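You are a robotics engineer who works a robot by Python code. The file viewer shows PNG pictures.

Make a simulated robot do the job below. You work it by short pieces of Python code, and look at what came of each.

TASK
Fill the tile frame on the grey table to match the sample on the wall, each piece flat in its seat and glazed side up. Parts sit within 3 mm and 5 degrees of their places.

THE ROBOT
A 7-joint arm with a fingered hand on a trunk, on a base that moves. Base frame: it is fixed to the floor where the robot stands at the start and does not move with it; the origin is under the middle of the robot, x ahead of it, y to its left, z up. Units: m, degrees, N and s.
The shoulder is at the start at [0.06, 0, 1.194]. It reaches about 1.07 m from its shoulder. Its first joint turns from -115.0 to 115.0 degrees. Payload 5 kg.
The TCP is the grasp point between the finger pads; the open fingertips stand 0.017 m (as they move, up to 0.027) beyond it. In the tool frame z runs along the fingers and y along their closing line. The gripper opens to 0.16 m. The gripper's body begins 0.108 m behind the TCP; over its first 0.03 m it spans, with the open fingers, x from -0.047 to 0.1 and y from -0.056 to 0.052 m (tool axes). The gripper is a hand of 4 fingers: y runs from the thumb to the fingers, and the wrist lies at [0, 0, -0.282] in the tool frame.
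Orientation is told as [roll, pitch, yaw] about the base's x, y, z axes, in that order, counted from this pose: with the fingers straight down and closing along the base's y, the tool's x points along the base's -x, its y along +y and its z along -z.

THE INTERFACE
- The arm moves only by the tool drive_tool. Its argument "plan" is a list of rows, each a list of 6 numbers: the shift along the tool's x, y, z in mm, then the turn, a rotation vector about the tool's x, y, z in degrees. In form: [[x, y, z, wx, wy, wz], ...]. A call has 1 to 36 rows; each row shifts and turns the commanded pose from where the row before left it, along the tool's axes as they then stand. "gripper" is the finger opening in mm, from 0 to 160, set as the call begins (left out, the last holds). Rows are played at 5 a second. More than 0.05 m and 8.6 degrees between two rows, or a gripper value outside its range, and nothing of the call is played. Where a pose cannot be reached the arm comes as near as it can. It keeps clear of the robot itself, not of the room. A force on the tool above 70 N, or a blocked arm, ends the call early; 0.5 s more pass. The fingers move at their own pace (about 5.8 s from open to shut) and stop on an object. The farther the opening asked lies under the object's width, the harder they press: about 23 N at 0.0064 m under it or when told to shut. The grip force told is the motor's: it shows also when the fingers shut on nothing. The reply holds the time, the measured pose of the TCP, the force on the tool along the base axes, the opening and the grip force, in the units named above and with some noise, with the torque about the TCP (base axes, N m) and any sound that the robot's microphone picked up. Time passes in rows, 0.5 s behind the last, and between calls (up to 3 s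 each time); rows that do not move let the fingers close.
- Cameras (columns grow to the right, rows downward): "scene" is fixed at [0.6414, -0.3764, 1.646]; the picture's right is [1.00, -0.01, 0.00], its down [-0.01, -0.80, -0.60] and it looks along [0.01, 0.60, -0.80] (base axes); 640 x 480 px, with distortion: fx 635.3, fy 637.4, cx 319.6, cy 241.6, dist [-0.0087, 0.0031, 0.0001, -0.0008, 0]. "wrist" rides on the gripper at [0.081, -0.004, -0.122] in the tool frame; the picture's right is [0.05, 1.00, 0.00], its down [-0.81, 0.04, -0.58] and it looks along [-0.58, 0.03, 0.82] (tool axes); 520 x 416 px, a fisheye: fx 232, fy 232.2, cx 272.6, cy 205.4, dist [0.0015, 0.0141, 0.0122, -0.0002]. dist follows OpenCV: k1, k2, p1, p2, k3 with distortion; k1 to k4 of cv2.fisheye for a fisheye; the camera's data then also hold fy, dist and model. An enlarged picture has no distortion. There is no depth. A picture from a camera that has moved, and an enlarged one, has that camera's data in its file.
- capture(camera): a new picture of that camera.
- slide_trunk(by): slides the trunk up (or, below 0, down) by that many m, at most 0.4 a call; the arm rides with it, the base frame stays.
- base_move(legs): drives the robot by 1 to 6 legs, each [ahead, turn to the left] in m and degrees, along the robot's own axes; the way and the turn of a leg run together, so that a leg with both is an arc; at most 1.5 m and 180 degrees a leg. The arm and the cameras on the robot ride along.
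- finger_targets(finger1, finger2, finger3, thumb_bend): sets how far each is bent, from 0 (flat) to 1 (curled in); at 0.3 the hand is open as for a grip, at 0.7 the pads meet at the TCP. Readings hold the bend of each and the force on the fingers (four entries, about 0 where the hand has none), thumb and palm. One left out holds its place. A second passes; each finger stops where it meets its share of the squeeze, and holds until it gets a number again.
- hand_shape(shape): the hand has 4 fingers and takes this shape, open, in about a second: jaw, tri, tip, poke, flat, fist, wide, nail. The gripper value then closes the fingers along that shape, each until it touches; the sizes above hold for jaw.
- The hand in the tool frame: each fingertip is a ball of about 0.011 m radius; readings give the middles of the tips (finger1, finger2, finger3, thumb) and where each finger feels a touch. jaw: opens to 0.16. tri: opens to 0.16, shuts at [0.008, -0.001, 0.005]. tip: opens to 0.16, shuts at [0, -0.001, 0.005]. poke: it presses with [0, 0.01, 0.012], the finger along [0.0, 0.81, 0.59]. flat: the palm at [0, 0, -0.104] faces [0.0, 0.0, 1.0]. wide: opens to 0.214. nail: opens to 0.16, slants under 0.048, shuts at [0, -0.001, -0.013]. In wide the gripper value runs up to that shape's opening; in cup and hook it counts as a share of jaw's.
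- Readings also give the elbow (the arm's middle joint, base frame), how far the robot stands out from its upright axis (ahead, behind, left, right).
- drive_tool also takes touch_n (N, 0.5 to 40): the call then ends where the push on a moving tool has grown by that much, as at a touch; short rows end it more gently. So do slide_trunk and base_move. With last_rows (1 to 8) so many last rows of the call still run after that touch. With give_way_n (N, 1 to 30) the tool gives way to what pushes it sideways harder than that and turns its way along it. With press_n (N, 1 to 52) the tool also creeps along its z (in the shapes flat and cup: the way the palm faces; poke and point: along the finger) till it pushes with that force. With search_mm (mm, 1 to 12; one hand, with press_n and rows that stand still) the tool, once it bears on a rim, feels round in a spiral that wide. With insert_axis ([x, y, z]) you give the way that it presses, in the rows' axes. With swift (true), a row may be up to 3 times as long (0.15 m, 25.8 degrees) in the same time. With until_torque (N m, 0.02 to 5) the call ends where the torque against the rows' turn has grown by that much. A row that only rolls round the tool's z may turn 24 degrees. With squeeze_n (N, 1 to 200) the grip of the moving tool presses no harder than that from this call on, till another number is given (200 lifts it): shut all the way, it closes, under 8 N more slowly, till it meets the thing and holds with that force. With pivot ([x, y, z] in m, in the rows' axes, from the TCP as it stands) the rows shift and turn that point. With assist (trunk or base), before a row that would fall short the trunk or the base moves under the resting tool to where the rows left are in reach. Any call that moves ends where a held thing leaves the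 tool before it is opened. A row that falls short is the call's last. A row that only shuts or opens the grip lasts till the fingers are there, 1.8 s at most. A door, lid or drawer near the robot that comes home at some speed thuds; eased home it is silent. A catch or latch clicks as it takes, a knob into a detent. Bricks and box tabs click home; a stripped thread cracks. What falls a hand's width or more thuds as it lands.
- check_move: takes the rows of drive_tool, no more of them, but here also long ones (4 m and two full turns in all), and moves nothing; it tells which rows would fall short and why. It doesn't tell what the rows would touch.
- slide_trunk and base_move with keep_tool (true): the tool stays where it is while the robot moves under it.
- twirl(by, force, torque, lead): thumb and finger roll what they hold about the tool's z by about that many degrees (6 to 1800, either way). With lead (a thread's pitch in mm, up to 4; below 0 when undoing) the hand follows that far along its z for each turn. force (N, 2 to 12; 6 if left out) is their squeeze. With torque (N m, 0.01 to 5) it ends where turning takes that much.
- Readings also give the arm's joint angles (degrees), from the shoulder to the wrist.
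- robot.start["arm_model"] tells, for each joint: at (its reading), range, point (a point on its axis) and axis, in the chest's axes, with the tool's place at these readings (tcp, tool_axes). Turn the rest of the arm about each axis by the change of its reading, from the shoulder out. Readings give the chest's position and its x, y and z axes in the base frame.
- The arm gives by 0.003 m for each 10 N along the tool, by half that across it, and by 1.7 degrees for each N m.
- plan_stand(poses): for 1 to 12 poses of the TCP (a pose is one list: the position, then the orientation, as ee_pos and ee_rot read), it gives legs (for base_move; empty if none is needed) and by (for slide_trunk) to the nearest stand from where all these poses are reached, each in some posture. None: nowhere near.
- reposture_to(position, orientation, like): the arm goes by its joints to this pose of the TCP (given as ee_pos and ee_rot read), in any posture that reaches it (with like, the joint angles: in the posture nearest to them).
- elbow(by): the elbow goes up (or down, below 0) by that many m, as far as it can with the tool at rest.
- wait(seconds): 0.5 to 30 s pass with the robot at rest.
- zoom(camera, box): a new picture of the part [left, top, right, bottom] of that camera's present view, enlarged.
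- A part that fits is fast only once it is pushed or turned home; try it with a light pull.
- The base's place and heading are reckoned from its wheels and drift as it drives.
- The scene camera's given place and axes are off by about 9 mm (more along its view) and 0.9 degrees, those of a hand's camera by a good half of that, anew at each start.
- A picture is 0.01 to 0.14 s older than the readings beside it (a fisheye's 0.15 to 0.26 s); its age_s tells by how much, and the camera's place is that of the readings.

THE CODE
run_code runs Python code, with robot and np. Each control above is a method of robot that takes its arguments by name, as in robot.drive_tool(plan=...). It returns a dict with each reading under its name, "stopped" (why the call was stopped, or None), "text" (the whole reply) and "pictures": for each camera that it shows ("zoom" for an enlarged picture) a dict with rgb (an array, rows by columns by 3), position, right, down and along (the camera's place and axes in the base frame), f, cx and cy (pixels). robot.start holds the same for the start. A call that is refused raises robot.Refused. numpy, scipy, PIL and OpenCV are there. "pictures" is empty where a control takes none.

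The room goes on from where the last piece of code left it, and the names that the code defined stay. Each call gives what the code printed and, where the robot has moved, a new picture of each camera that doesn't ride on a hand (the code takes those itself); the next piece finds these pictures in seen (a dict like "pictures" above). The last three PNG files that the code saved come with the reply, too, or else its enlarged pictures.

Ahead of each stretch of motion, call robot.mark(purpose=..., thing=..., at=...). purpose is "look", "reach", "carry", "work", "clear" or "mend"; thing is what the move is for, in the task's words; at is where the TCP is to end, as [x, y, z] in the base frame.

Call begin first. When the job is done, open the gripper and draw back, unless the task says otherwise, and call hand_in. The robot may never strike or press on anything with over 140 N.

Request:
begin()

```text
The code runs in /workdir/runs/start0.
t: 0.0
ee_pos: [0.491, -0.2354, 1.091]
ee_rot: [0.0, 0.0, 0.1]
wrist_force: [0.0, 0.7, 0.8]
wrist_torque: [0.04, 0.01, 0.04]
opening: 0.1602
finger_force: 0.1
shape: jaw
bend: [0.3, 0.3, 0.3, 0.3]
finger forces: [0.0, 0.1, 0.0, 0.0, 0.0, 0.0]
fingertips: [[0.0302, 0.0893, 0.0062], [0.0, 0.09, 0.007], [-0.0299, 0.0894, 0.0068], [0.0006, -0.0918, 0.0042]]
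joint angles: [25.8, 15.5, -3.2, 108.0, -17.0, 66.4, -137.5]
elbow: [0.1862, -0.0629, 1.5596]
trunk travel left (down, up): [-0.803, 0.187]
robot x, y, heading: [0.0024, -0.0001, 0.1]
stands out: [0.558, 0.302, 0.345, 0.345]
chest position: [-0.0, 0.0004, 1.1941]
chest axes: [[1.0, 0.0, 0.0], [0.0, 1.0, 0.0], [0.0, 0.0, 1.0]]
at 0 s; pictures: scene
```

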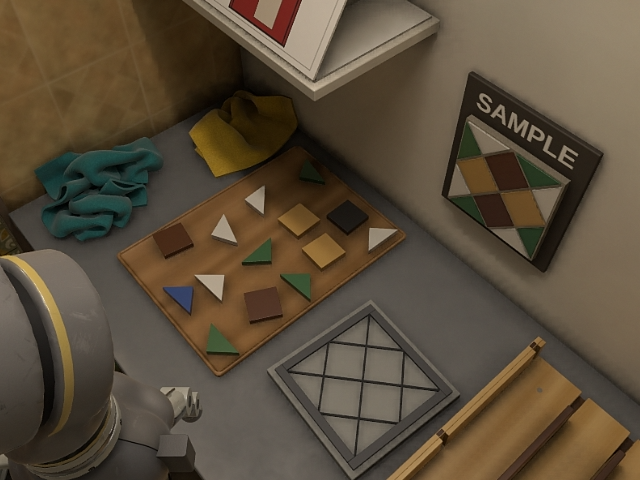

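```python
from PIL import Image
import json
print(robot.start.keys())
print({k:v for k,v in robot.start.items() if k not in('pictures','text')})
def save(p,name):
    Image.fromarray(np.asarray(p['rgb']).astype(np.uint8)).save(name)
def info(p): print({k:v for k,v in p.items() if k!='rgb'}, p['rgb'].shape)
S0=robot.capture(camera='scene')['pictures']['scene']; info(S0)
Zs=robot.zoom(camera='scene',box=[420,60,630,280])['pictures']['zoom']; info(Zs); save(Zs,'z_sample.png')
Zb=robot.zoom(camera='scene',box=[110,130,420,390])['pictures']['zoom']; info(Zb); save(Zb,'z_board.png')
Zf=robot.zoom(camera='scene',box=[255,290,470,480])['pictures']['zoom']; info(Zf); save(Zf,'z_frame.png')
```

```text
dict_keys(['stopped', 'text', 't', 'ee_pos', 'ee_rot', 'wrist_force', 'wrist_torque', 'opening', 'finger_force', 'shape', 'bend', 'finger forces', 'fingertips', 'joint angles', 'elbow', 'trunk travel left (down, up)', 'robot x, y, heading', 'stands out', 'chest position', 'chest axes', 'pictures', 'arm_model'])
{'stopped': None, 't': 0.0, 'ee_pos': [0.491, -0.2354, 1.091], 'ee_rot': [0.0, 0.0, 0.1], 'wrist_force': [0.0, 0.7, 0.8], 'wrist_torque': [0.04, 0.01, 0.04], 'opening': 0.1602, 'finger_force': 0.1, 'shape': 'jaw', 'bend': [0.3, 0.3, 0.3, 0.3], 'finger forces': [0.0, 0.1, 0.0, 0.0, 0.0, 0.0], 'fingertips': [[0.0302, 0.0893, 0.0062], [0.0, 0.09, 0.007], [-0.0299, 0.0894, 0.0068], [0.0006, -0.0918, 0.0042]], 'joint angles': [25.8, 15.5, -3.2, 108.0, -17.0, 66.4, -137.5], 'elbow': [0.1862, -0.0629, 1.5596], 'trunk travel left (down, up)': [-0.803, 0.187], 'robot x, y, heading': [0.0024, -0.0001, 0.1], 'stands out': [0.558, 0.302, 0.345, 0.345], 'chest position': [-0.0, 0.0004, 1.1941], 'chest axes': [[1.0, 0.0, 0.0], [0.0, 1.0, 0.0], [0.0, 0.0, 1.0]], 'arm_model': {'at': [25.81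, 15.46, -3.18, 107.96, -17.03, 66.38, -137.55], 'range': [[-112.0, 112.0], [-18.0, 155.0], [-147.0, 147.0], [2.0, 147.0], [-164.0, 164.0], [-164.0, 164.0], [-172.0, 172.0]], 'point': [[0.06, 0.0, -0.1], [0.06, 0.0, 0.0], [0.0878, -0.0135, 0.1119], [0.1861, -0.0634, 0.3624], [0.2969, -0.1251, 0.3262], [0.4913, -0.2348, 0.1791], [0.4913, -0.2348, 0.1091]], 'axis': [[0.0, 0.0, -1.0], [0.4354, 0.9002, 0.0], [0.2399, -0.116, 0.9638], [0.4829, 0.8756, -0.0148], [0.7272, -0.4104, -0.5503], [0.6398, 0.5843, -0.4992], [0.0009, 0.0006, -1.0]], 'slides': [False, False, False, False, False, False, False], 'tcp': [0.4915, -0.2347, -0.1026], 'tool_axes': [[-1.0, 0.0007, -0.0009], [0.0007, 1.0, 0.0006], [0.0009, 0.0006, -1.0]]}}
{'position': array([ 0.6414, -0.3764,  1.646 ]), 'right': array([ 1.    , -0.0093,  0.    ]), 'down': array([-0.0074, -0.7984, -0.6021]), 'along': array([ 0.0056,  0.6021, -0.7984]), 'f': 635.3, 'cx': 319.6, 'cy': 241.6, 'fy': 637.4, 'dist': array([-0.0087,  0.0031,  0.0001, -0.0008,  0.    ]), 'model': 'radial', 'age_s': 0.035} (480, 640, 3)
{'position': array([ 0.6414, -0.3764,  1.646 ]), 'right': array([ 1.    , -0.0093,  0.    ]), 'down': array([-0.0074, -0.7984, -0.6021]), 'along': array([ 0.0056,  0.6021, -0.7984]), 'f': 1386.3, 'cx': -66.5, 'cy': 396.2, 'age_s': 0.035} (480, 640, 3)
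{'position': array([ 0.6414, -0.3764,  1.646 ]), 'right': array([ 1.    , -0.0093,  0.    ]), 'down': array([-0.0074, -0.7984, -0.6021]), 'along': array([ 0.0056,  0.6021, -0.7984]), 'f': 1175.7, 'cx': 420.9, 'cy': 206.0, 'age_s': 0.035} (480, 640, 3)
{'position': array([ 0.6414, -0.3764,  1.646 ]), 'right': array([ 1.    , -0.0093,  0.    ]), 'down': array([-0.0074, -0.7984, -0.6021]), 'along': array([ 0.0056,  0.6021, -0.7984]), 'f': 1606.8, 'cx': 210.9, 'cy': -122.1, 'age_s': 0.035} (480, 640, 3)
at 0 s; pictures: z_sample.png, z_board.png, z_frame.png
```

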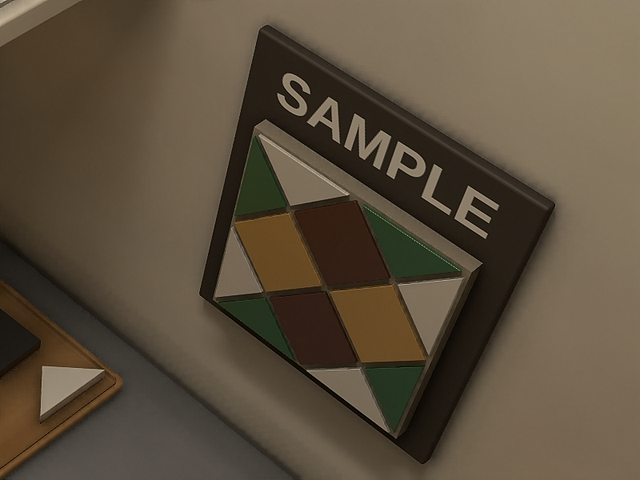

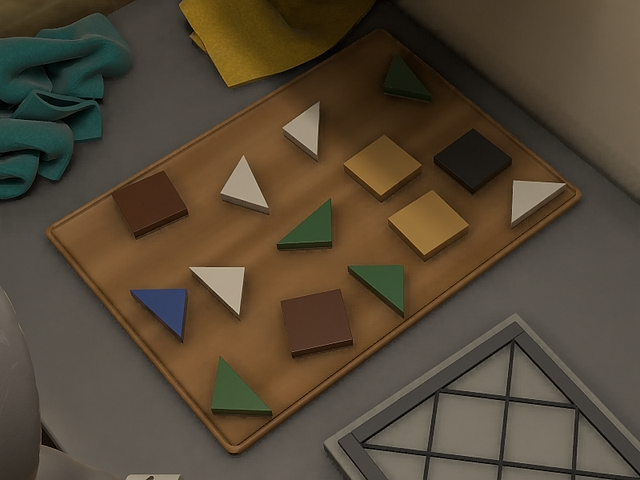

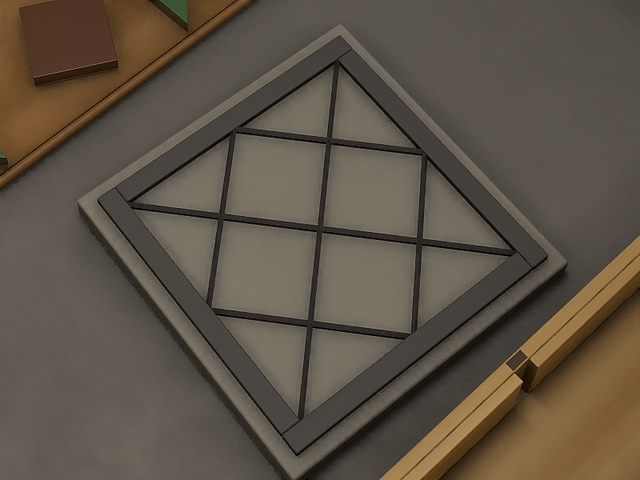

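```python
W0=robot.capture(camera='wrist')['pictures']['wrist']; info(W0)
Image.fromarray(W0['rgb']).resize((1040,832),Image.LANCZOS).save('w0.png')
Z1=robot.zoom(camera='scene',box=[140,200,320,370])['pictures']['zoom']; info(Z1); save(Z1,'z1.png')
Z2=robot.zoom(camera='scene',box=[230,140,410,280])['pictures']['zoom']; info(Z2); save(Z2,'z2.png')
```

```text
{'position': array([ 0.4118, -0.2384,  1.2133]), 'right': array([-4.900e-02,  9.988e-01,  2.000e-04]), 'down': array([0.8157, 0.0399, 0.577 ]), 'along': array([ 0.5763,  0.0284, -0.8168]), 'f': 232.0, 'cx': 272.6, 'cy': 205.4, 'fy': 232.2, 'dist': array([ 0.0015,  0.0141,  0.0122, -0.0002]), 'model': 'fisheye', 'age_s': 0.245} (416, 520, 3)
{'position': array([ 0.6414, -0.3764,  1.646 ]), 'right': array([ 1.    , -0.0093,  0.    ]), 'down': array([-0.0074, -0.7984, -0.6021]), 'along': array([ 0.0056,  0.6021, -0.7984]), 'f': 1798.6, 'cx': 573.7, 'cy': 117.4, 'age_s': 0.035} (480, 640, 3)
{'position': array([ 0.6414, -0.3764,  1.646 ]), 'right': array([ 1.    , -0.0093,  0.    ]), 'down': array([-0.0074, -0.7984, -0.6021]), 'along': array([ 0.0056,  0.6021, -0.7984]), 'f': 2184.3, 'cx': 318.4, 'cy': 348.3, 'age_s': 0.035} (480, 640, 3)
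at 0 s; pictures: w0.png, z1.png, z2.png
```

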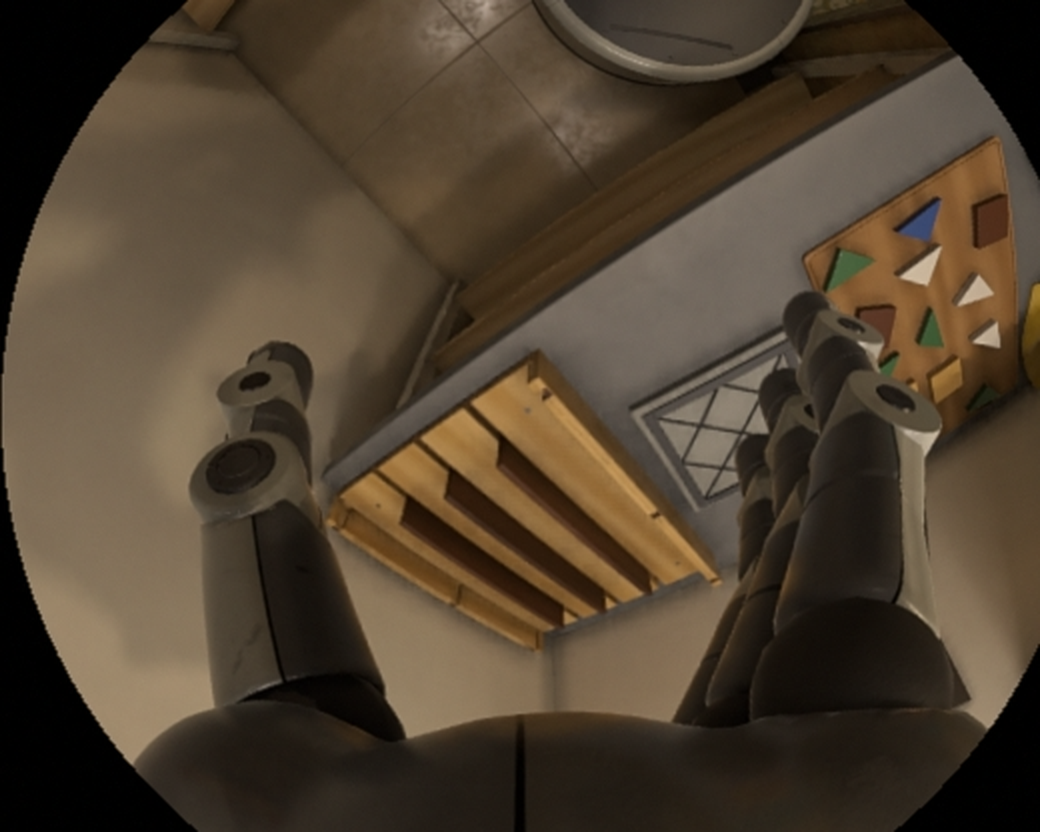

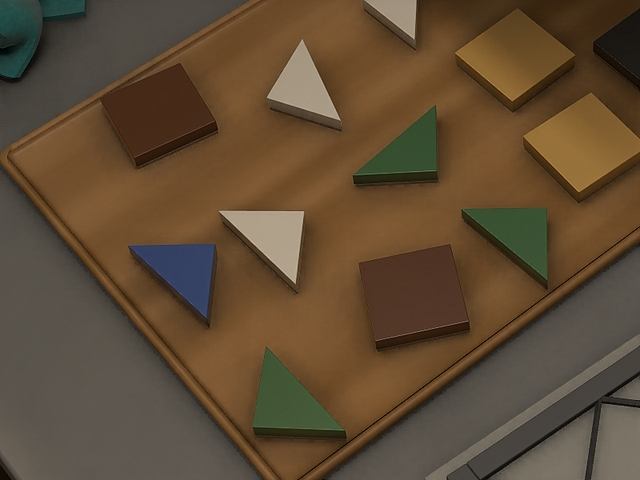

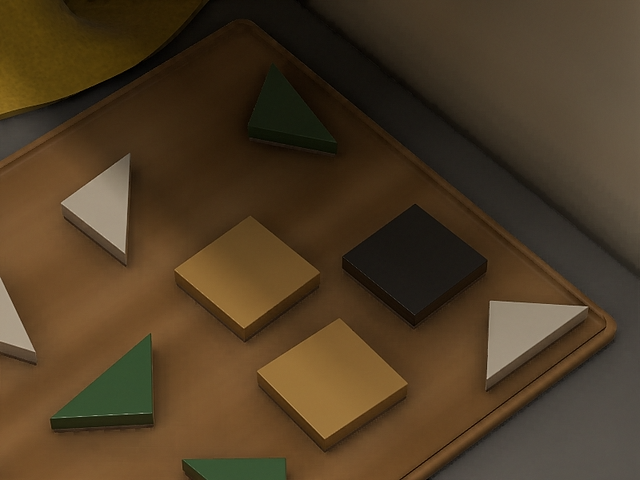

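```python
import cv2
from scipy.spatial.transform import Rotation as Rot
def Rcam(p): return np.array([p['right'],p['down'],p['along']]).T
def rays_cam(p,uv):
    uv=np.atleast_2d(np.array(uv,float))
    K=np.array([[p['f'],0,p['cx']],[0,p.get('fy',p['f']),p['cy']],[0,0,1]])
    m=p.get('model')
    if m=='fisheye':
        x=(uv[:,0]-K[0,2])/K[0,0]; y=(uv[:,1]-K[1,2])/K[1,1]; td=np.hypot(x,y); k=p['dist']; th=td.copy()
        for _ in range(30):
            f=th*(1+k[0]*th**2+k[1]*th**4+k[2]*th**6+k[3]*th**8)-td
            df=1+3*k[0]*th**2+5*k[1]*th**4+7*k[2]*th**6+9*k[3]*th**8
            th-=f/df
        s=np.sin(th)/np.maximum(td,1e-9)
        return np.c_[x*s,y*s,np.cos(th)]
    if m=='radial':
        n=cv2.undistortPoints(uv.reshape(-1,1,2),K,np.array(p['dist'])).reshape(-1,2)
    else:
        n=np.c_[(uv[:,0]-K[0,2])/K[0,0],(uv[:,1]-K[1,2])/K[1,1]]
    d=np.c_[n,np.ones(len(n))]; return d/np.linalg.norm(d,axis=1)[:,None]
def rays(p,uv): return rays_cam(p,uv)@Rcam(p).T
def onz(p,uv,z):
    d=rays(p,uv); o=np.array(p['position']); return o+d*((z-o[2])/d[:,2])[:,None]
def proj(p,X):
    X=np.atleast_2d(X); c=(X-np.array(p['position']))@Rcam(p)
    fx=p['f'];fy=p.get('fy',fx);m=p.get('model')
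    if m=='fisheye':
        r=np.hypot(c[:,0],c[:,1]);th=np.arctan2(r,c[:,2]);k=p['dist']
        td=th*(1+k[0]*th**2+k[1]*th**4+k[2]*th**6+k[3]*th**8); s=td/np.maximum(r,1e-12)
        return np.c_[fx*c[:,0]*s+p['cx'],fy*c[:,1]*s+p['cy']]
    x=c[:,0]/c[:,2];y=c[:,1]/c[:,2]
    if m=='radial':
        k1,k2,p1,p2,k3=p['dist'];r2=x*x+y*y;g=1+k1*r2+k2*r2**2+k3*r2**3
        x,y=x*g+2*p1*x*y+p2*(r2+2*x*x),y*g+p1*(r2+2*y*y)+2*p2*x*y
    return np.c_[fx*x+p['cx'],fy*y+p['cy']]
def tri(obs):
    A=np.zeros((3,3));b=np.zeros(3)
    for p,uv in obs:
        d=rays(p,uv)[0];M=np.eye(3)-np.outer(d,d);A+=M;b+=M@np.array(p['position'])
    X=np.linalg.solve(A,b)
    return X,[np.linalg.norm(np.cross(X-np.array(p['position']),rays(p,uv)[0])) for p,uv in obs]
np.set_printoptions(precision=4,suppress=True,linewidth=160)
for n,a,b in [('frame left',(Zf,(79,203)),(631,408)),('frame bottom',(Zf,(296,479)),(698,511)),('board near',(Zb,(233,452)),(804,258)),('board left',(Zb,(47,233)),(1000,137)),('green tip',(Z1,(267,347)),(875,261)),('blue',(Z1,(128,246)),(940,199))]:
    print(n,tri([a,(W0,((b[0]-.5)/2,(b[1]-.5)/2))]))
ims=[]
for box in [[190,265,240,305],[200,210,250,250],[235,180,285,220],[358,220,408,260]]:
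    ims.append(robot.zoom(camera='scene',box=box)['pictures']['zoom']['rgb'])
Image.fromarray(np.vstack([np.hstack(ims[:2]),np.hstack(ims[2:])])).save('whites.png')
```

```text
frame left (array([ 0.5761, -0.1328,  1.0152]), [np.float64(0.05484605835981951), np.float64(0.05484859580525581)])
frame bottom (array([ 0.6703, -0.1421,  0.9734]), [np.float64(0.034780507423364596), np.float64(0.034781342151466915)])
board near (array([0.5012, 0.0167, 0.8124]), [np.float64(0.0005357461465649111), np.float64(0.0005353469626441764)])
board left (array([0.3239, 0.2166, 0.8272]), [np.float64(0.002345802631603539), np.float64(0.0023458047489983763)])
green tip (array([0.4862, 0.0933, 0.8263]), [np.float64(0.0002519704206072591), np.float64(0.00025149107574562376)])
blue (array([0.4057, 0.1556, 0.8276]), [np.float64(0.00040253447443599653), np.float64(0.0004024129797771108)])
at 0 s; pictures: whites.png
```

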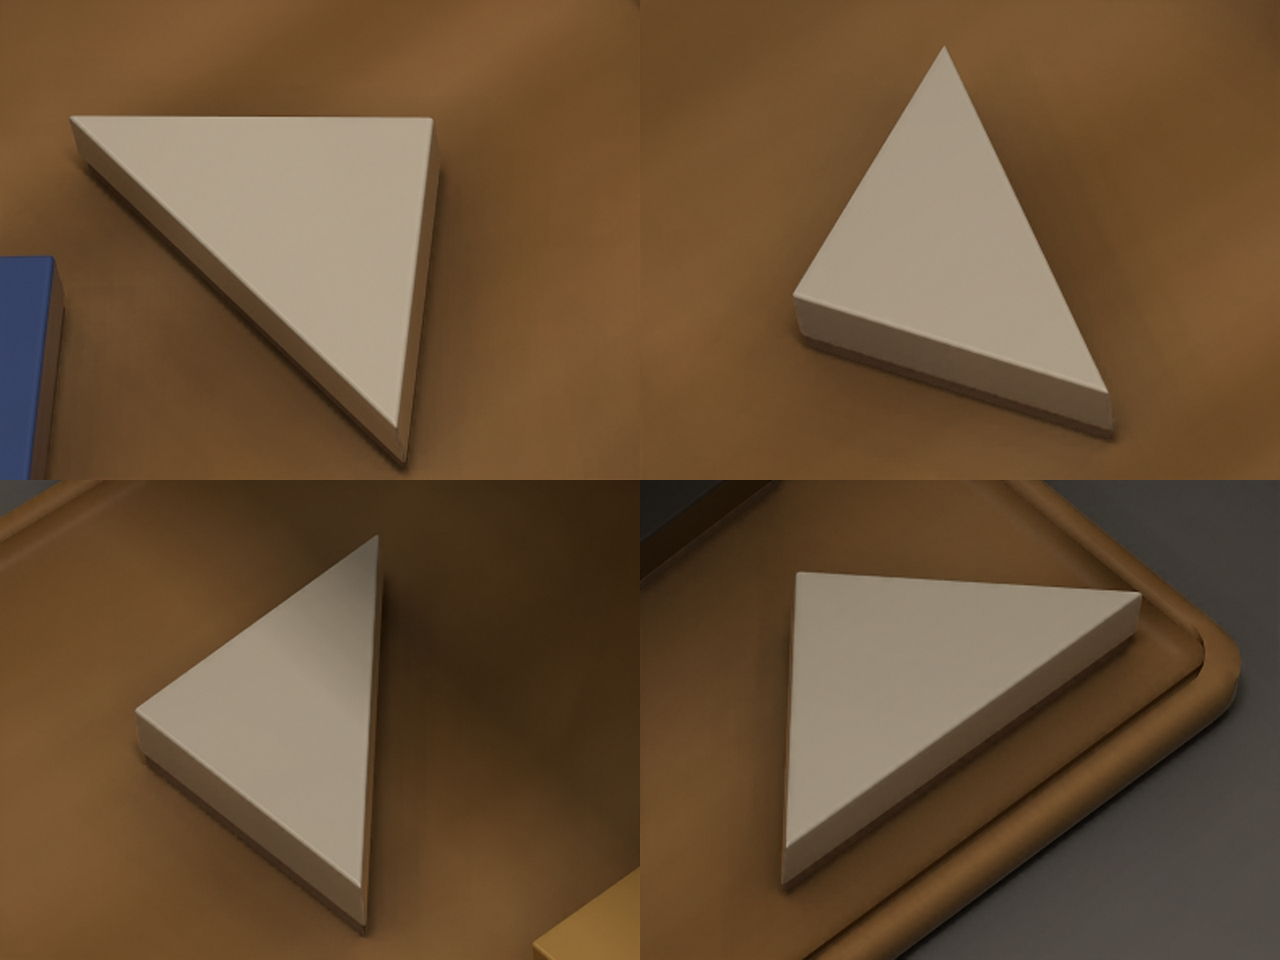

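```python
for n,a,b in [('frame bottom',(Zf,(296,479)),(631,408)),('frame right',(Zf,(567,263)),(698,511))]:
    print(n,tri([a,(W0,((b[0]-.5)/2,(b[1]-.5)/2))]))
def ortho(p,x0,x1,y0,y1,z,res):
    xs=np.arange(x0,x1,res);ys=np.arange(y1,y0,-res)
    X,Y=np.meshgrid(xs,ys);P=np.c_[X.ravel(),Y.ravel(),np.full(X.size,z)]
    uv=proj(p,P).astype(np.float32)
    return cv2.remap(np.asarray(p['rgb']),uv[:,0].reshape(X.shape),uv[:,1].reshape(X.shape),cv2.INTER_CUBIC)
def grid(im,x0,x1,y0,y1,res,step=0.1):
    im=im.copy()
    for x in np.arange(np.ceil(x0/step)*step,x1,step):
        u=int(round((x-x0)/res));cv2.line(im,(u,0),(u,im.shape[0]),(0,255,255),1);cv2.putText(im,'%.2f'%x,(u+2,12),0,0.4,(255,255,0))
    for y in np.arange(np.ceil(y0/step)*step,y1,step):
        v=int(round((y1-y)/res));cv2.line(im,(0,v),(im.shape[1],v),(0,255,255),1);cv2.putText(im,'%.2f'%y,(2,v-2),0,0.4,(255,255,0))
    return im
o=ortho(S0,0.0,1.2,-0.3,0.8,0.82,0.001)
Image.fromarray(grid(o,0,1.2,-0.3,0.8,0.001)).save('ortho.png')
a=robot.zoom(camera='scene',box=[330,295,410,355])['pictures']['zoom']['rgb']
b=robot.zoom(camera='scene',box=[262,345,342,405])['pictures']['zoom']['rgb']
c=robot.zoom(camera='scene',box=[385,360,465,420])['pictures']['zoom']['rgb']
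d=robot.zoom(camera='scene',box=[315,420,395,480])['pictures']['zoom']['rgb']
Image.fromarray(np.vstack([np.hstack([a,b]),np.hstack([c,d])])).save('fr.png')
save(robot.zoom(camera='scene',box=[170,0,470,200])['pictures']['zoom'],'shelf.png')
```

```text
frame bottom (array([ 0.6868, -0.1317,  0.8119]), [np.float64(0.0020666131422398732), np.float64(0.0020664869033256744)])
frame right (array([ 0.8392, -0.0182,  0.8192]), [np.float64(0.00022434679126508302), np.float64(0.00022416352845801838)])
at 0 s; pictures: ortho.png, fr.png, shelf.png
```

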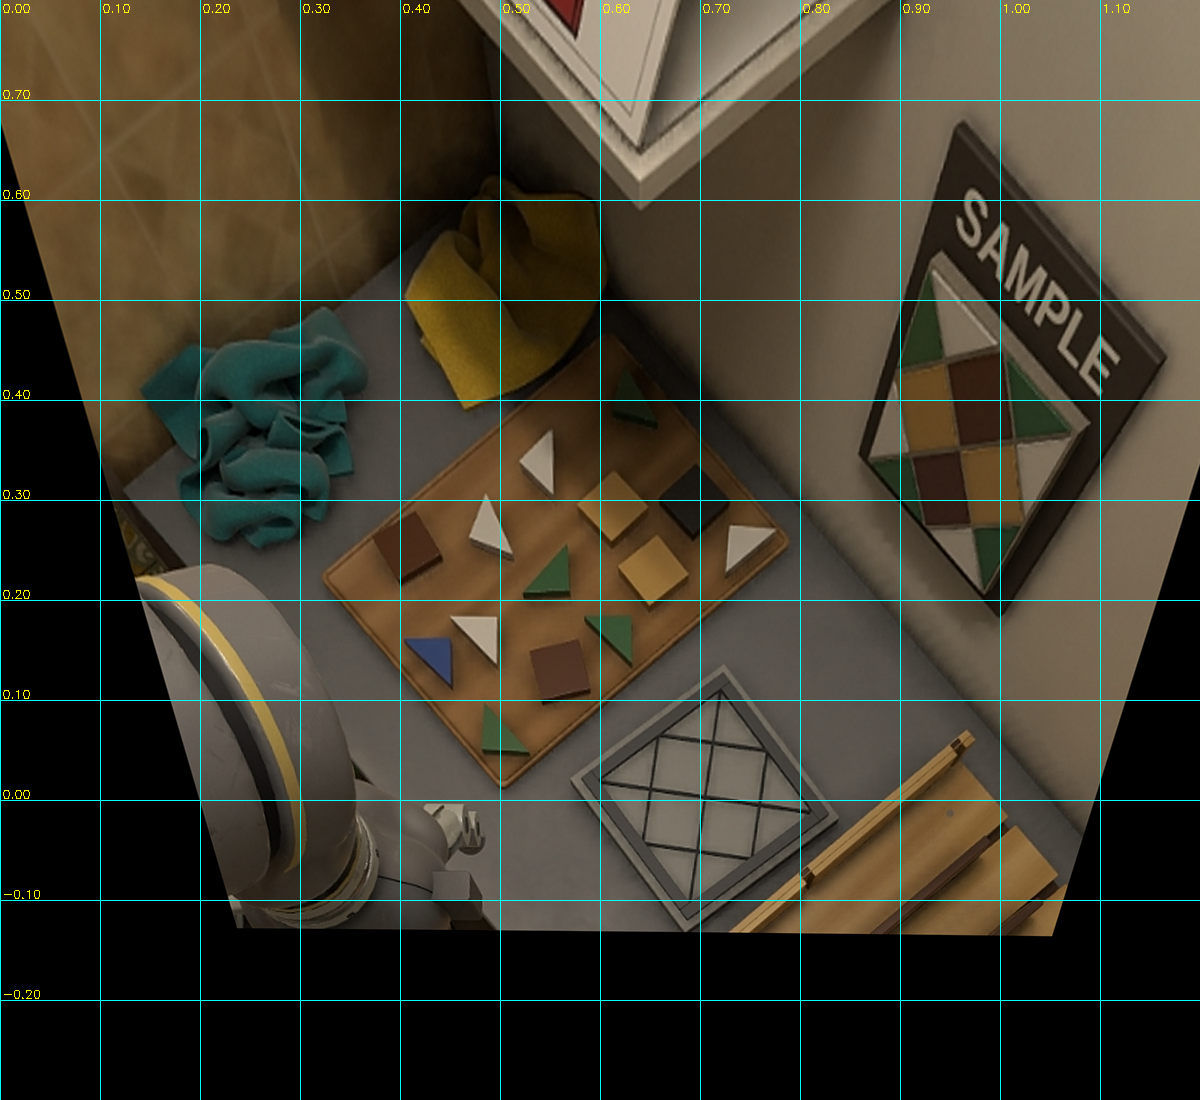

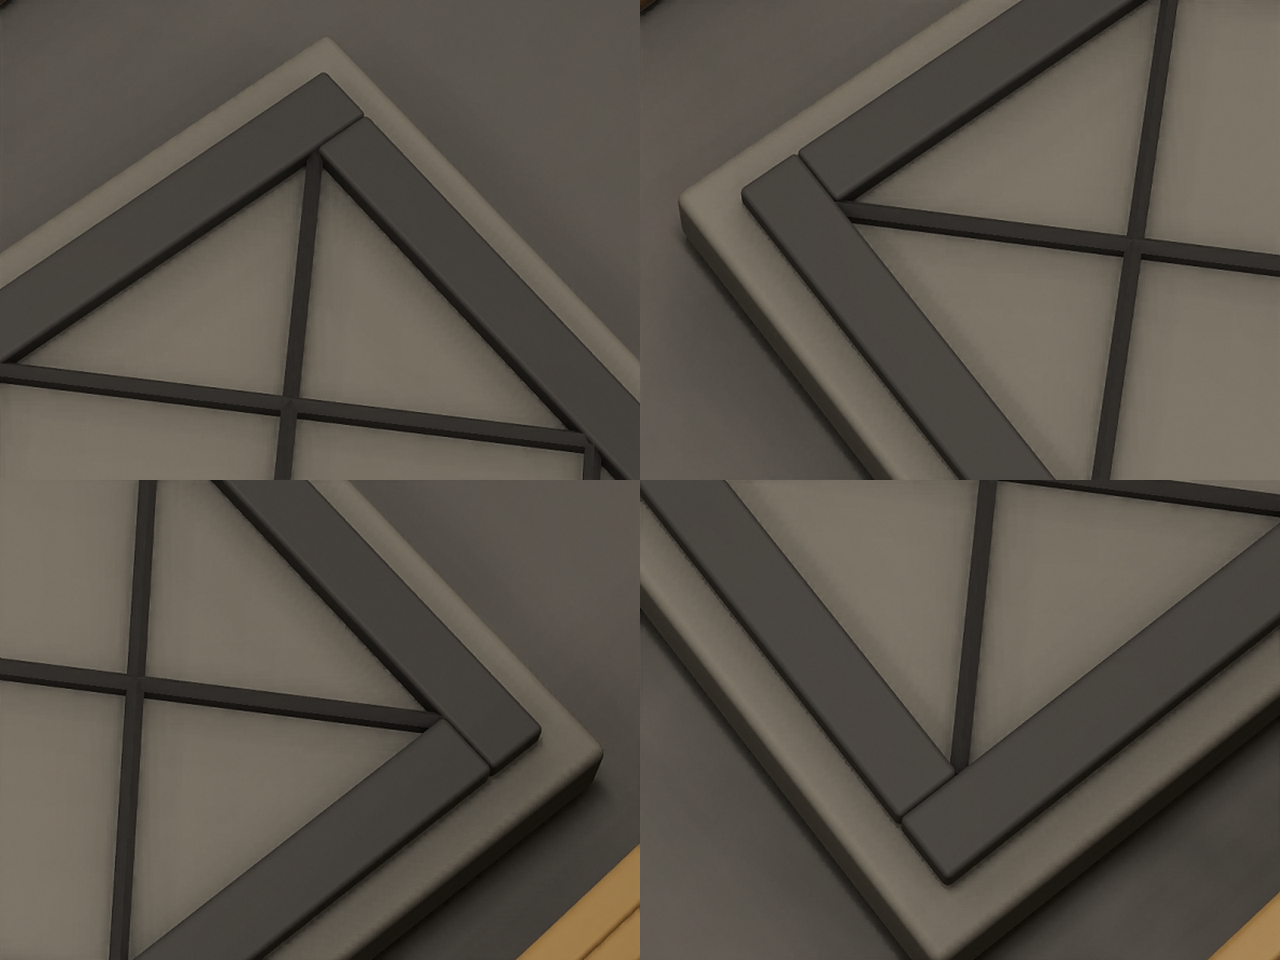

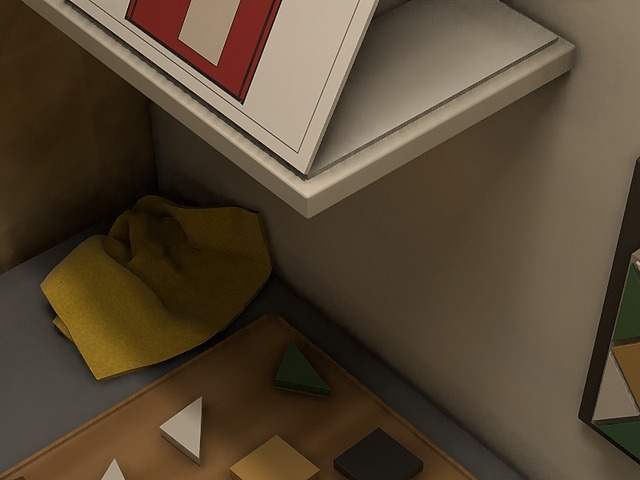

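```python
def zoom(cam,box): return robot.zoom(camera=cam,box=[float(b) for b in box])['pictures']['zoom']
def bright(a,g=0.6): return (255*(np.asarray(a)/255.)**g).astype(np.uint8)
a=zoom('wrist',[80,160,200,250]); b=zoom('wrist',[350,135,490,240]); c=zoom('scene',[140,370,240,445]); d=zoom('wrist',[230,270,370,375])
info(a)
Image.fromarray(bright(np.vstack([np.hstack([a['rgb'],b['rgb']]),np.hstack([c['rgb'],d['rgb']])]))).save('fing.png')
a=zoom('scene',[290,100,410,190]); b=zoom('scene',[380,190,500,280]); c=zoom('scene',[520,320,640,410]); d=zoom('scene',[420,100,600,270])
Zw=[a,b,c,d]
Image.fromarray(bright(np.vstack([np.hstack([a['rgb'],b['rgb']]),np.hstack([c['rgb'],d['rgb']])]))).save('wall.png')
```

```text
{'position': array([ 0.4118, -0.2384,  1.2133]), 'right': array([-0.049 ,  0.9988,  0.0002]), 'down': array([0.8157, 0.0399, 0.577 ]), 'along': array([ 0.5763,  0.0284, -0.8168]), 'f': 677.3, 'cx': 738.8, 'cy': 261.3, 'age_s': 0.245} (520, 520, 3)
Traceback (most recent call last):
  File "code5", line 6, in <module>
    Image.fromarray(bright(np.vstack([np.hstack([a['rgb'],b['rgb']]),np.hstack([c['rgb'],d['rgb']])]))).save('fing.png')
                                                                     ~~~~~~~~~^^^^^^^^^^^^^^^^^^^^^
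ValueError: all the input array dimensions except for the concatenation axis must match exactly, but along dimension 0, the array at index 0 has size 480 and the array at index 1 has size 520
at 0 s; pictures: 019_zoom.png, 020_zoom.png, 021_zoom.png
```

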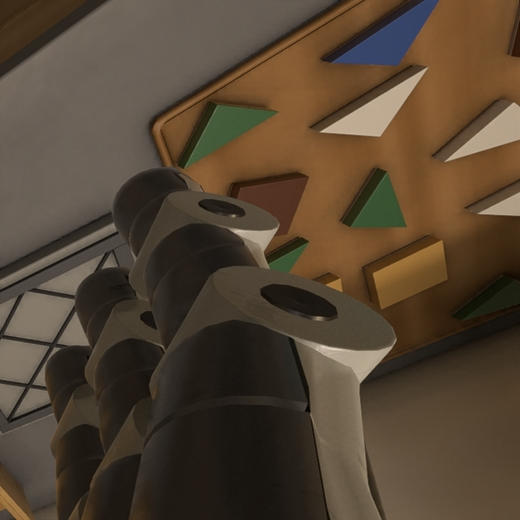

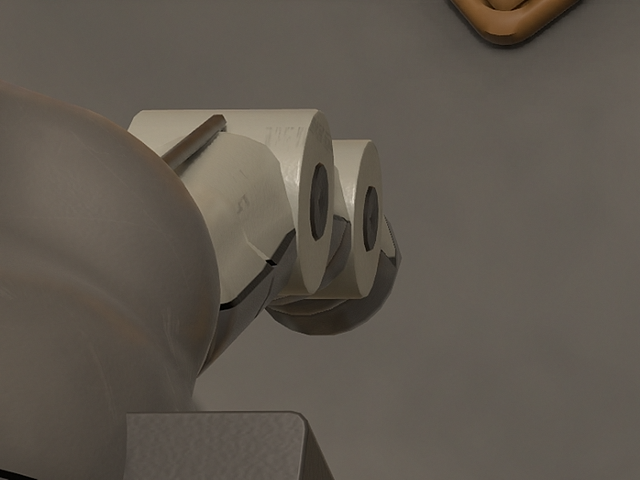

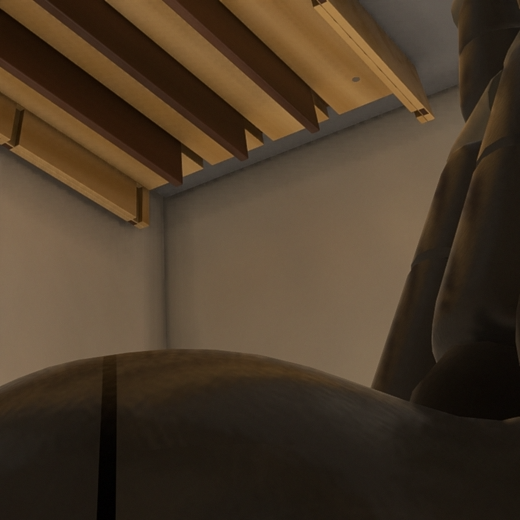

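```python
def mont(ims,name,cols=2,g=0.7):
    ims=[np.asarray(i['rgb'] if isinstance(i,dict) else i) for i in ims]
    H=max(i.shape[0] for i in ims);W=max(i.shape[1] for i in ims);rows=(len(ims)+cols-1)//cols
    M=np.zeros((rows*H,cols*W,3),np.uint8)
    for k,i in enumerate(ims): M[(k//cols)*H:(k//cols)*H+i.shape[0],(k%cols)*W:(k%cols)*W+i.shape[1]]=i
    Image.fromarray(bright(M,g)).save(name)
mont([zoom('wrist',[100,160,170,230]),zoom('wrist',[385,135,445,195])],'fing.png')
a=zoom('scene',[290,100,410,190]); b=zoom('scene',[380,190,500,280]); c=zoom('scene',[520,320,640,410]); d=zoom('scene',[420,100,600,270])
Zw=[a,b,c,d]
mont(Zw,'wall.png',g=0.5)
```

```text
at 0 s; pictures: fing.png, wall.png
```

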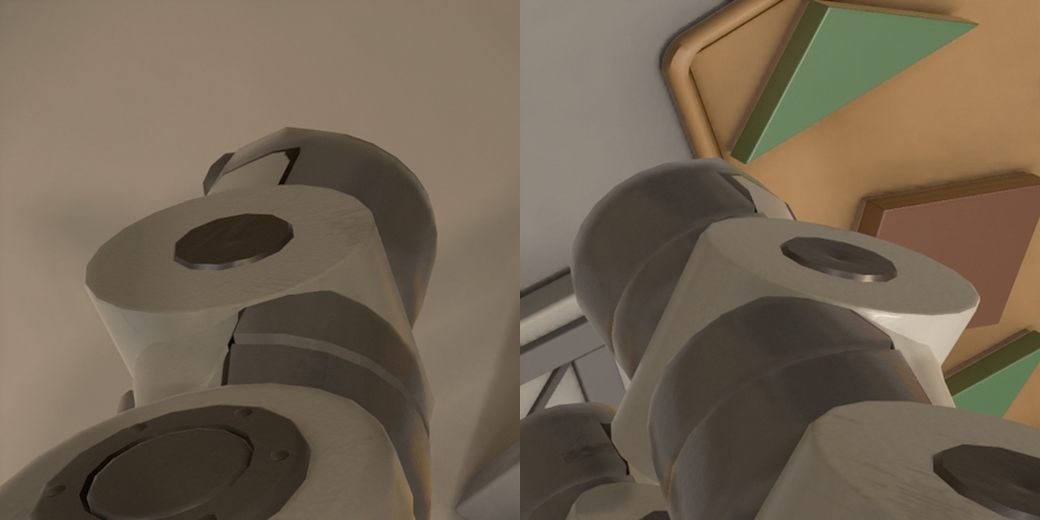

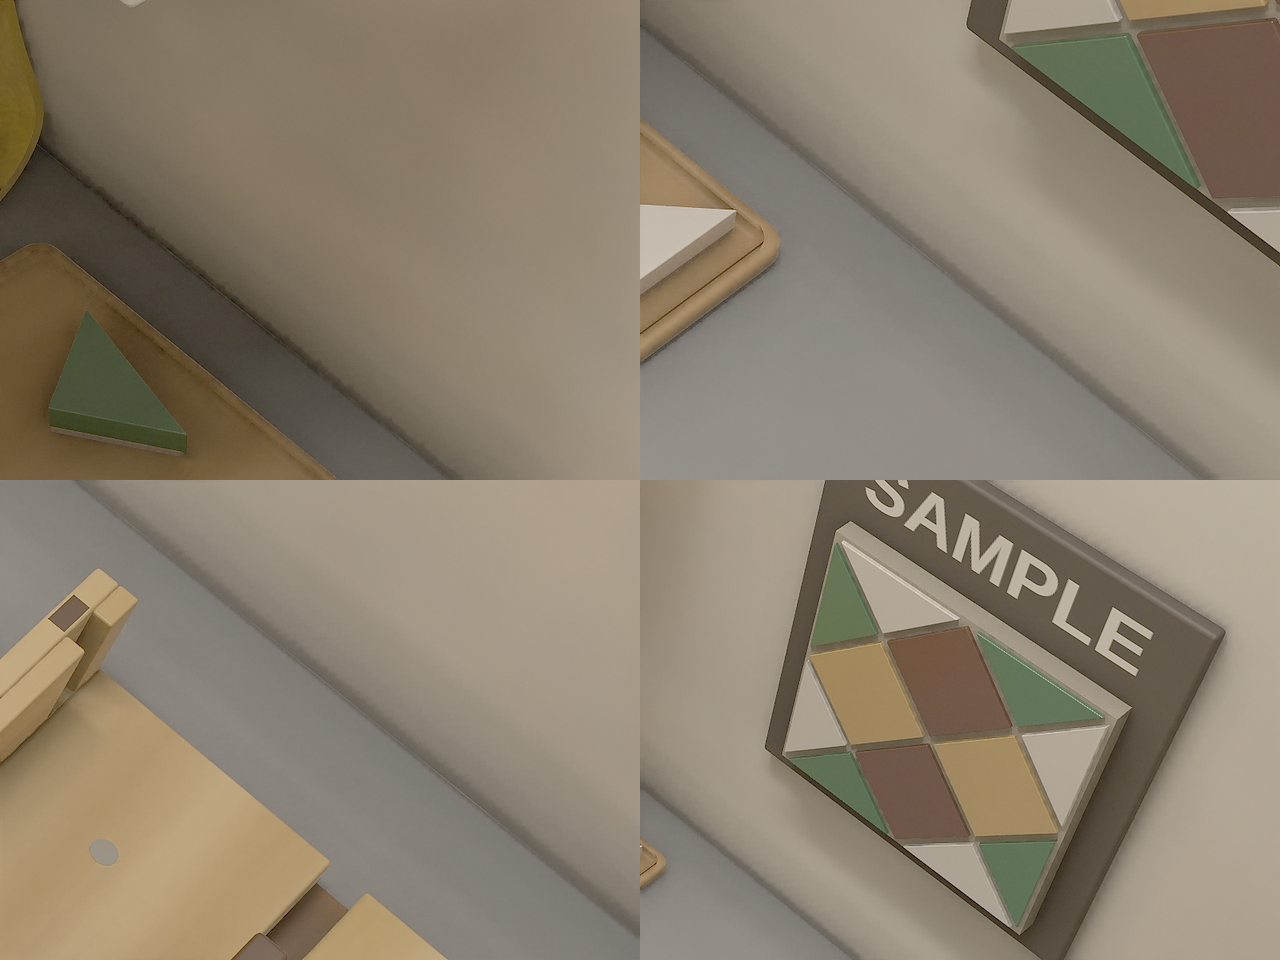

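```python
zt=0.81
P=np.vstack([onz(Zw[0],[(45,150),(455,478)],zt),onz(Zw[1],[(2,25),(570,478)],zt),onz(Zw[2],[(75,2),(638,452)],zt)])
print(P)
c=P.mean(0);U,S,Vt=np.linalg.svd(P-c);dirv=Vt[0]*np.sign(Vt[0][1]);nu=np.array([dirv[1],-dirv[0],0]);print(nu,np.degrees(np.arctan2(nu[1],nu[0])),P@nu)
uw=(P@nu).mean()
def onplane(p,uv,n,d0):
    d=rays(p,uv);o=np.array(p['position']);return o+d*((d0-o@n)/(d@n))[:,None]
for gap in (0,0.02):
    sh=onplane(S0,[(439,21),(438,31)],nu,uw+gap);print('shelf wall corner',sh,sh@dirv)
    f=onz(S0,[(315,92)],sh[0,2]);print('front',f,f@nu,f@dirv)
    sm=onplane(S0,[(470,72),(603,153),(545,271),(442,194)],nu,uw+gap-0.008);print('sample',sm,sm@dirv)
    sm=onplane(Zw[3],[(200,60),(468,240),(380,448),(144,272)],nu,uw+gap-0.025);print('sample tiles',sm,sm@dirv)
print('rack',tri([(Zw[2],(102,90)),(W0,(720/2,581/2))]))
print('room corner',onplane(S0,[(242,60)],nu,uw)@dirv)
print('table front',onz(W0,[(950/2,58/2),(330/2,470/2),(640/2,238/2)],zt)@np.c_[nu,dirv])
print('bucket',onz(W0,[(680/2,82/2)],0.3))
```

```text
[[ 0.6095  0.5244  0.81  ]
 [ 0.7463  0.3668  0.81  ]
 [ 0.7544  0.3557  0.81  ]
 [ 0.9107  0.1763  0.81  ]
 [ 0.97    0.103   0.81  ]
 [ 1.0881 -0.0325  0.81  ]]
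[0.7588 0.6513 0.    ] 40.64213674703294 [0.8041 0.8052 0.8041 0.8059 0.8032 0.8045]
shelf wall corner [[0.795  0.309  1.1852]
 [0.7957 0.3082 1.1716]] [-0.2833 -0.2844]
front [[0.6415 0.1774 1.1852]] [0.6023] [-0.2832]
sample [[0.8314 0.2543 1.1509]
 [0.9538 0.1116 1.1543]
 [0.9543 0.1111 0.9293]
 [0.8315 0.2541 0.9262]] [-0.3485 -0.5365 -0.5373 -0.3487]
sample tiles [[0.8341 0.225  1.098 ]
 [0.9276 0.1161 1.0983]
 [0.9295 0.1139 0.9546]
 [0.8328 0.2265 0.9528]] [-0.3726 -0.5161 -0.519  -0.3706]
shelf wall corner [[0.8004 0.3333 1.1689]
 [0.8011 0.3325 1.1547]] [-0.2684 -0.2695]
front [[0.6415 0.1971 1.1689]] [0.6151] [-0.2683]
sample [[0.8382 0.2771 1.133 ]
 [0.9651 0.1292 1.1366]
 [0.9656 0.1286 0.9034]
 [0.8384 0.2769 0.9002]] [-0.3357 -0.5305 -0.5313 -0.336 ]
sample tiles [[0.8413 0.2474 1.0776]
 [0.9383 0.1344 1.0779]
 [0.9402 0.1321 0.9288]
 [0.8399 0.2489 0.927 ]] [-0.3603 -0.5092 -0.5121 -0.3582]
rack (array([0.953 , 0.0455, 0.8573]), [np.float64(0.003393257543660356), np.float64(0.00339322563097882)])
room corner [0.1702]
table front [[ 0.294  -0.0661]
 [ 0.2867 -0.8976]
 [ 0.286  -0.4429]]
bucket [[0.303  0.0054 0.3   ]]
at 0 s; pictures: none, as the robot has not moved
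```

```python
from scipy.optimize import least_squares
from scipy.ndimage import map_coordinates, gaussian_filter, gaussian_filter1d
ZT=0.826
init={
'G1':(Z1,[(253,428),(346,431),(267,347)]),
'G2':(Z1,[(547,207),(461,209),(547,279)]),
'G3':(Z1,[(437,171),(436,105),(353,176)]),
'G4':(Z2,[(247,124),(336,141),(273,63)]),
'W1':(Z1,[(305,211),(219,211),(296,284)]),
'W2':(Z1,[(267,99),(341,121),(302,40)]),
'W3':(Z2,[(61,204),(125,252),(130,153)]),
'W4':(Z2,[(490,301),(486,378),(588,307)]),
'BL':(Z1,[(216,243),(128,246),(206,318)]),
'B1':(Z1,[(359,262),(376,341),(469,321),(450,244)]),
'B2':(Z1,[(100,96),(135,157),(217,122),(180,63)]),
'O1':(Z2,[(257,372),(324,439),(408,384),(339,319)]),
'O2':(Z2,[(174,271),(243,329),(320,272),(250,216)]),
'K':(Z2,[(342,259),(413,314),(487,259),(415,204)]),
}
def edge_pts(p,A,B,w=8,n=24,lo=0.12,hi=0.88,sig=1.0):
    """edge points near the projected 3D segment A-B"""
    im=p.setdefault('_g',gaussian_filter(np.asarray(p['rgb']).astype(float),(sig,sig,0))) if '_g' not in p else p['_g']
    ts=np.linspace(lo,hi,n);X=A[None]+ts[:,None]*(B-A)[None]
    uv=proj(p,X);uv2=proj(p,X+1e-4*(B-A)/np.linalg.norm(B-A));t=uv2-uv;t/=np.linalg.norm(t,axis=1)[:,None];nn=np.c_[t[:,1],-t[:,0]]
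    s=np.arange(-w,w+.01,0.25);out=[]
    for q,m in zip(uv,nn):
        L=q[None]+s[:,None]*m[None]
        if L.min()<1 or L[:,0].max()>im.shape[1]-2 or L[:,1].max()>im.shape[0]-2: continue
        pr=np.stack([map_coordinates(im[...,c],[L[:,1],L[:,0]],order=1) for c in range(3)],1)
        g=np.linalg.norm(gaussian_filter1d(pr,2,axis=0,order=1,mode='nearest'),axis=1)*4
        k=g.argmax()
        if 1<k<len(s)-2: out.append([*L[k],g[k]])
    return np.array(out).reshape(-1,3)
def fitline(P,th=0.7):
    best=None;rng=np.random.default_rng(0)
    for _ in range(150):
        i,j=rng.choice(len(P),2,replace=False);d=P[j]-P[i]
        if np.linalg.norm(d)<1e-9: continue
        n=np.array([-d[1],d[0]])/np.linalg.norm(d);inl=np.abs((P-P[i])@n)<th
        if best is None or inl.sum()>best.sum(): best=inl
    Q=P[best];c=Q.mean(0);n=np.linalg.svd(Q-c)[2][1];return np.r_[n,-n@c],best
def refine_poly(p,V,z,w=8):
    for ww in (w,4):
        Ls=[fitline(edge_pts(p,V[i],V[(i+1)%len(V)],w=ww)[:,:2])[0] for i in range(len(V))]
        uv=np.array([np.cross(Ls[i-1],Ls[i]) for i in range(len(V))]);uv=uv[:,:2]/uv[:,2:]
        V=onz(p,uv,z)
    return V,uv
def szoom(X,hw=50):
    u,v=proj(S0,np.array(X))[0];hh=hw*.75
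    u=np.clip(u,hw,640-hw);v=np.clip(v,hh,480-hh)
    return zoom('scene',[u-hw,v-hh,u+hw,v+hh])
def draw(p,polys,col=(255,0,255),im=None):
    im=np.ascontiguousarray(p['rgb']).copy() if im is None else im
    for V in polys:
        V=np.array(V);Q=np.vstack([V[i]+np.linspace(0,1,8)[:,None]*(V[(i+1)%len(V)]-V[i]) for i in range(len(V))])
        cv2.polylines(im,[np.round(proj(p,Q)*16).astype(np.int32)],True,col,1,cv2.LINE_AA,4)
    return im
T0={};ims=[]
for k,(p,uv) in init.items():
    V=onz(p,uv,ZT);z=szoom(V.mean(0));V,uv=refine_poly(z,V,ZT)
    T0[k]=dict(V=V,pic=z,uv=uv)
    e=np.roll(V,-1,0)-V
    print(k,V.mean(0)[:2],'uv',(V.mean(0)@np.c_[nu,dirv]).round(3),'len',(np.linalg.norm(e,axis=1)*1000).round(1),'ang',np.degrees(np.arctan2(e[:,1],e[:,0])).round(1))
    ims.append(draw(z,[V])[90:390,160:480])
mont(ims,'tiles.png',cols=4)
```

```text
G1 [0.4992 0.0625] uv [ 0.42  -0.278] len [47.3 66.8 47.2] ang [ -2.9 132.1 -93. ]
G2 [0.616  0.1645] uv [ 0.575 -0.276] len [47.3 65.9 46.5] ang [-179.5  -44.4   89.7]
G3 [0.5539 0.2202] uv [ 0.564 -0.194] len [47.2 66.9 47.2] ang [  92.8 -132.     3.1]
G4 [0.6316 0.3953] uv [ 0.737 -0.111] len [47.7 66.5 47. ] ang [ -15.1  120.  -105.8]
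W1 [0.4823 0.1636] uv [ 0.473 -0.19 ] len [47.2 66.5 47. ] ang [179.1 -45.8  89. ]
W2 [0.4905 0.2669] uv [ 0.546 -0.117] len [47.2 66.4 47. ] ang [ -21.   113.9 -111.3]
W3 [0.5423 0.3336] uv [ 0.629 -0.1  ] len [46.9 66.2 47. ] ang [ -44.5   90.3 -134.8]
W4 [0.7436 0.2531] uv [ 0.729 -0.292] len [46.9 66.7 47.3] ang [-95.   39.8 175.1]
BL [0.4362 0.1424] uv [ 0.424 -0.176] len [46.8 66.  46.7] ang [-178.9  -44.    90.9]
B1 [0.5608 0.1268] uv [ 0.508 -0.269] len [50.  50.1 50.  50. ] ang [ -76.7   13.4  103.4 -166.6]
B2 [0.4085 0.25  ] uv [ 0.473 -0.076] len [49.8 50.5 50.  50.4] ang [ -59.1   30.8  121.  -149. ]
O1 [0.6533 0.2252] uv [ 0.642 -0.255] len [49.9 50.1 50.  50. ] ang [ -51.2   38.4  128.8 -141.5]
O2 [0.613  0.2892] uv [ 0.654 -0.18 ] len [50. 50. 50. 50.] ang [ -46.7   43.   133.3 -137. ]
K [0.6943 0.2964] uv [ 0.72  -0.227] len [49.8 49.9 49.8 50. ] ang [ -47.1   42.6  132.8 -137.4]
at 0 s; pictures: tiles.png
```

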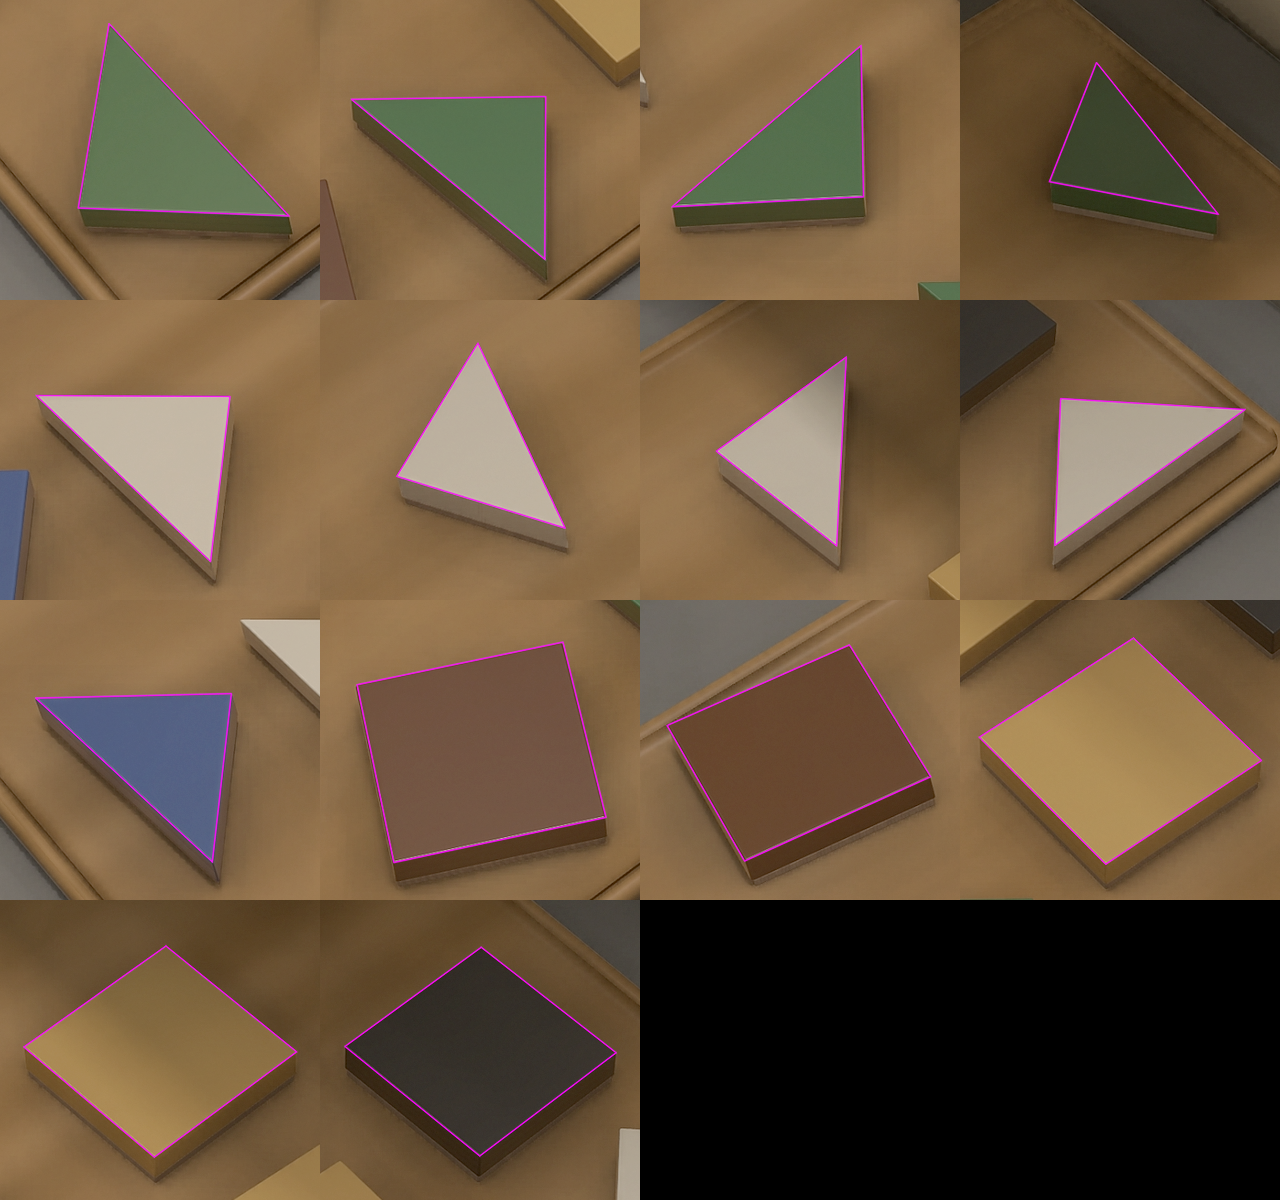

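```python
def crop(p,u,v,hw=40,sc=6,im=None,ticks=10):
    im=np.asarray(p['rgb'] if im is None else im);u=int(round(u));v=int(round(v))
    M=np.array([[1/sc,0,u-hw],[0,1/sc,v-hw]]);o=cv2.warpAffine(im,M,(2*hw*sc,2*hw*sc),flags=cv2.INTER_CUBIC|cv2.WARP_INVERSE_MAP)
    for t in range((u-hw)//ticks*ticks+ticks,u+hw,ticks):
        x=(t-u+hw)*sc;cv2.line(o,(x,0),(x,6),(0,255,255),1);cv2.putText(o,str(t),(x-10,17),0,0.35,(0,255,255))
    for t in range((v-hw)//ticks*ticks+ticks,v+hw,ticks):
        y=(t-v+hw)*sc;cv2.line(o,(0,y),(6,y),(0,255,255),1);cv2.putText(o,str(t),(8,y+4),0,0.35,(0,255,255))
    return o
ZR=0.822
X=onz(Zf,[(320,228),(329,140),(420,241),(310,323),(222,216)],ZR);print(X,np.linalg.norm(X[1:]-X[0],axis=1))
Fz=[szoom(x) for x in X]
ims=[crop(z,*proj(z,x)[0],hw=25,sc=8) for z,x in zip(Fz,X)]
z=T0['O1']['pic'];ims.append(crop(z,*(T0['O1']['uv'][1]+[0,12]),hw=25,sc=8));print(T0['O1']['uv'][1])
z=T0['W4']['pic'];ims.append(crop(z,400,270,hw=100,sc=2,ticks=40))
z=T0['G1']['pic'];ims.append(crop(z,*(T0['G1']['uv'][0]+[0,12]),hw=25,sc=8));ims.append(crop(z,*(T0['G1']['uv'][1]+[0,12]),hw=25,sc=8))
mont(ims,'ribs.png',cols=3,g=0.55)
V=T0['O1']['V'][1];print(proj(T0['O1']['pic'],[V,V-[0,0,.008],V-[0,0,.01]]))
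print(proj(Fz[0],[X[0],X[0]+[0.001,0,0],X[0]+[0,0.001,0],X[0]+[0,0,0.001]]))
```

```text
[[ 0.7051  0.0025  0.822 ]
 [ 0.713   0.0566  0.822 ]
 [ 0.7596 -0.0056  0.822 ]
 [ 0.6971 -0.0517  0.822 ]
 [ 0.6512  0.0102  0.822 ]] [0.0546 0.0551 0.0548 0.0545]
[305.1919 353.922 ]
[[305.1991 353.7579]
 [305.129  372.2329]
 [305.1116 376.8149]]
[[319.7156 239.6915]
 [324.2958 239.652 ]
 [319.4858 235.4352]
 [319.9643 237.7279]]
at 0 s; pictures: ribs.png
```

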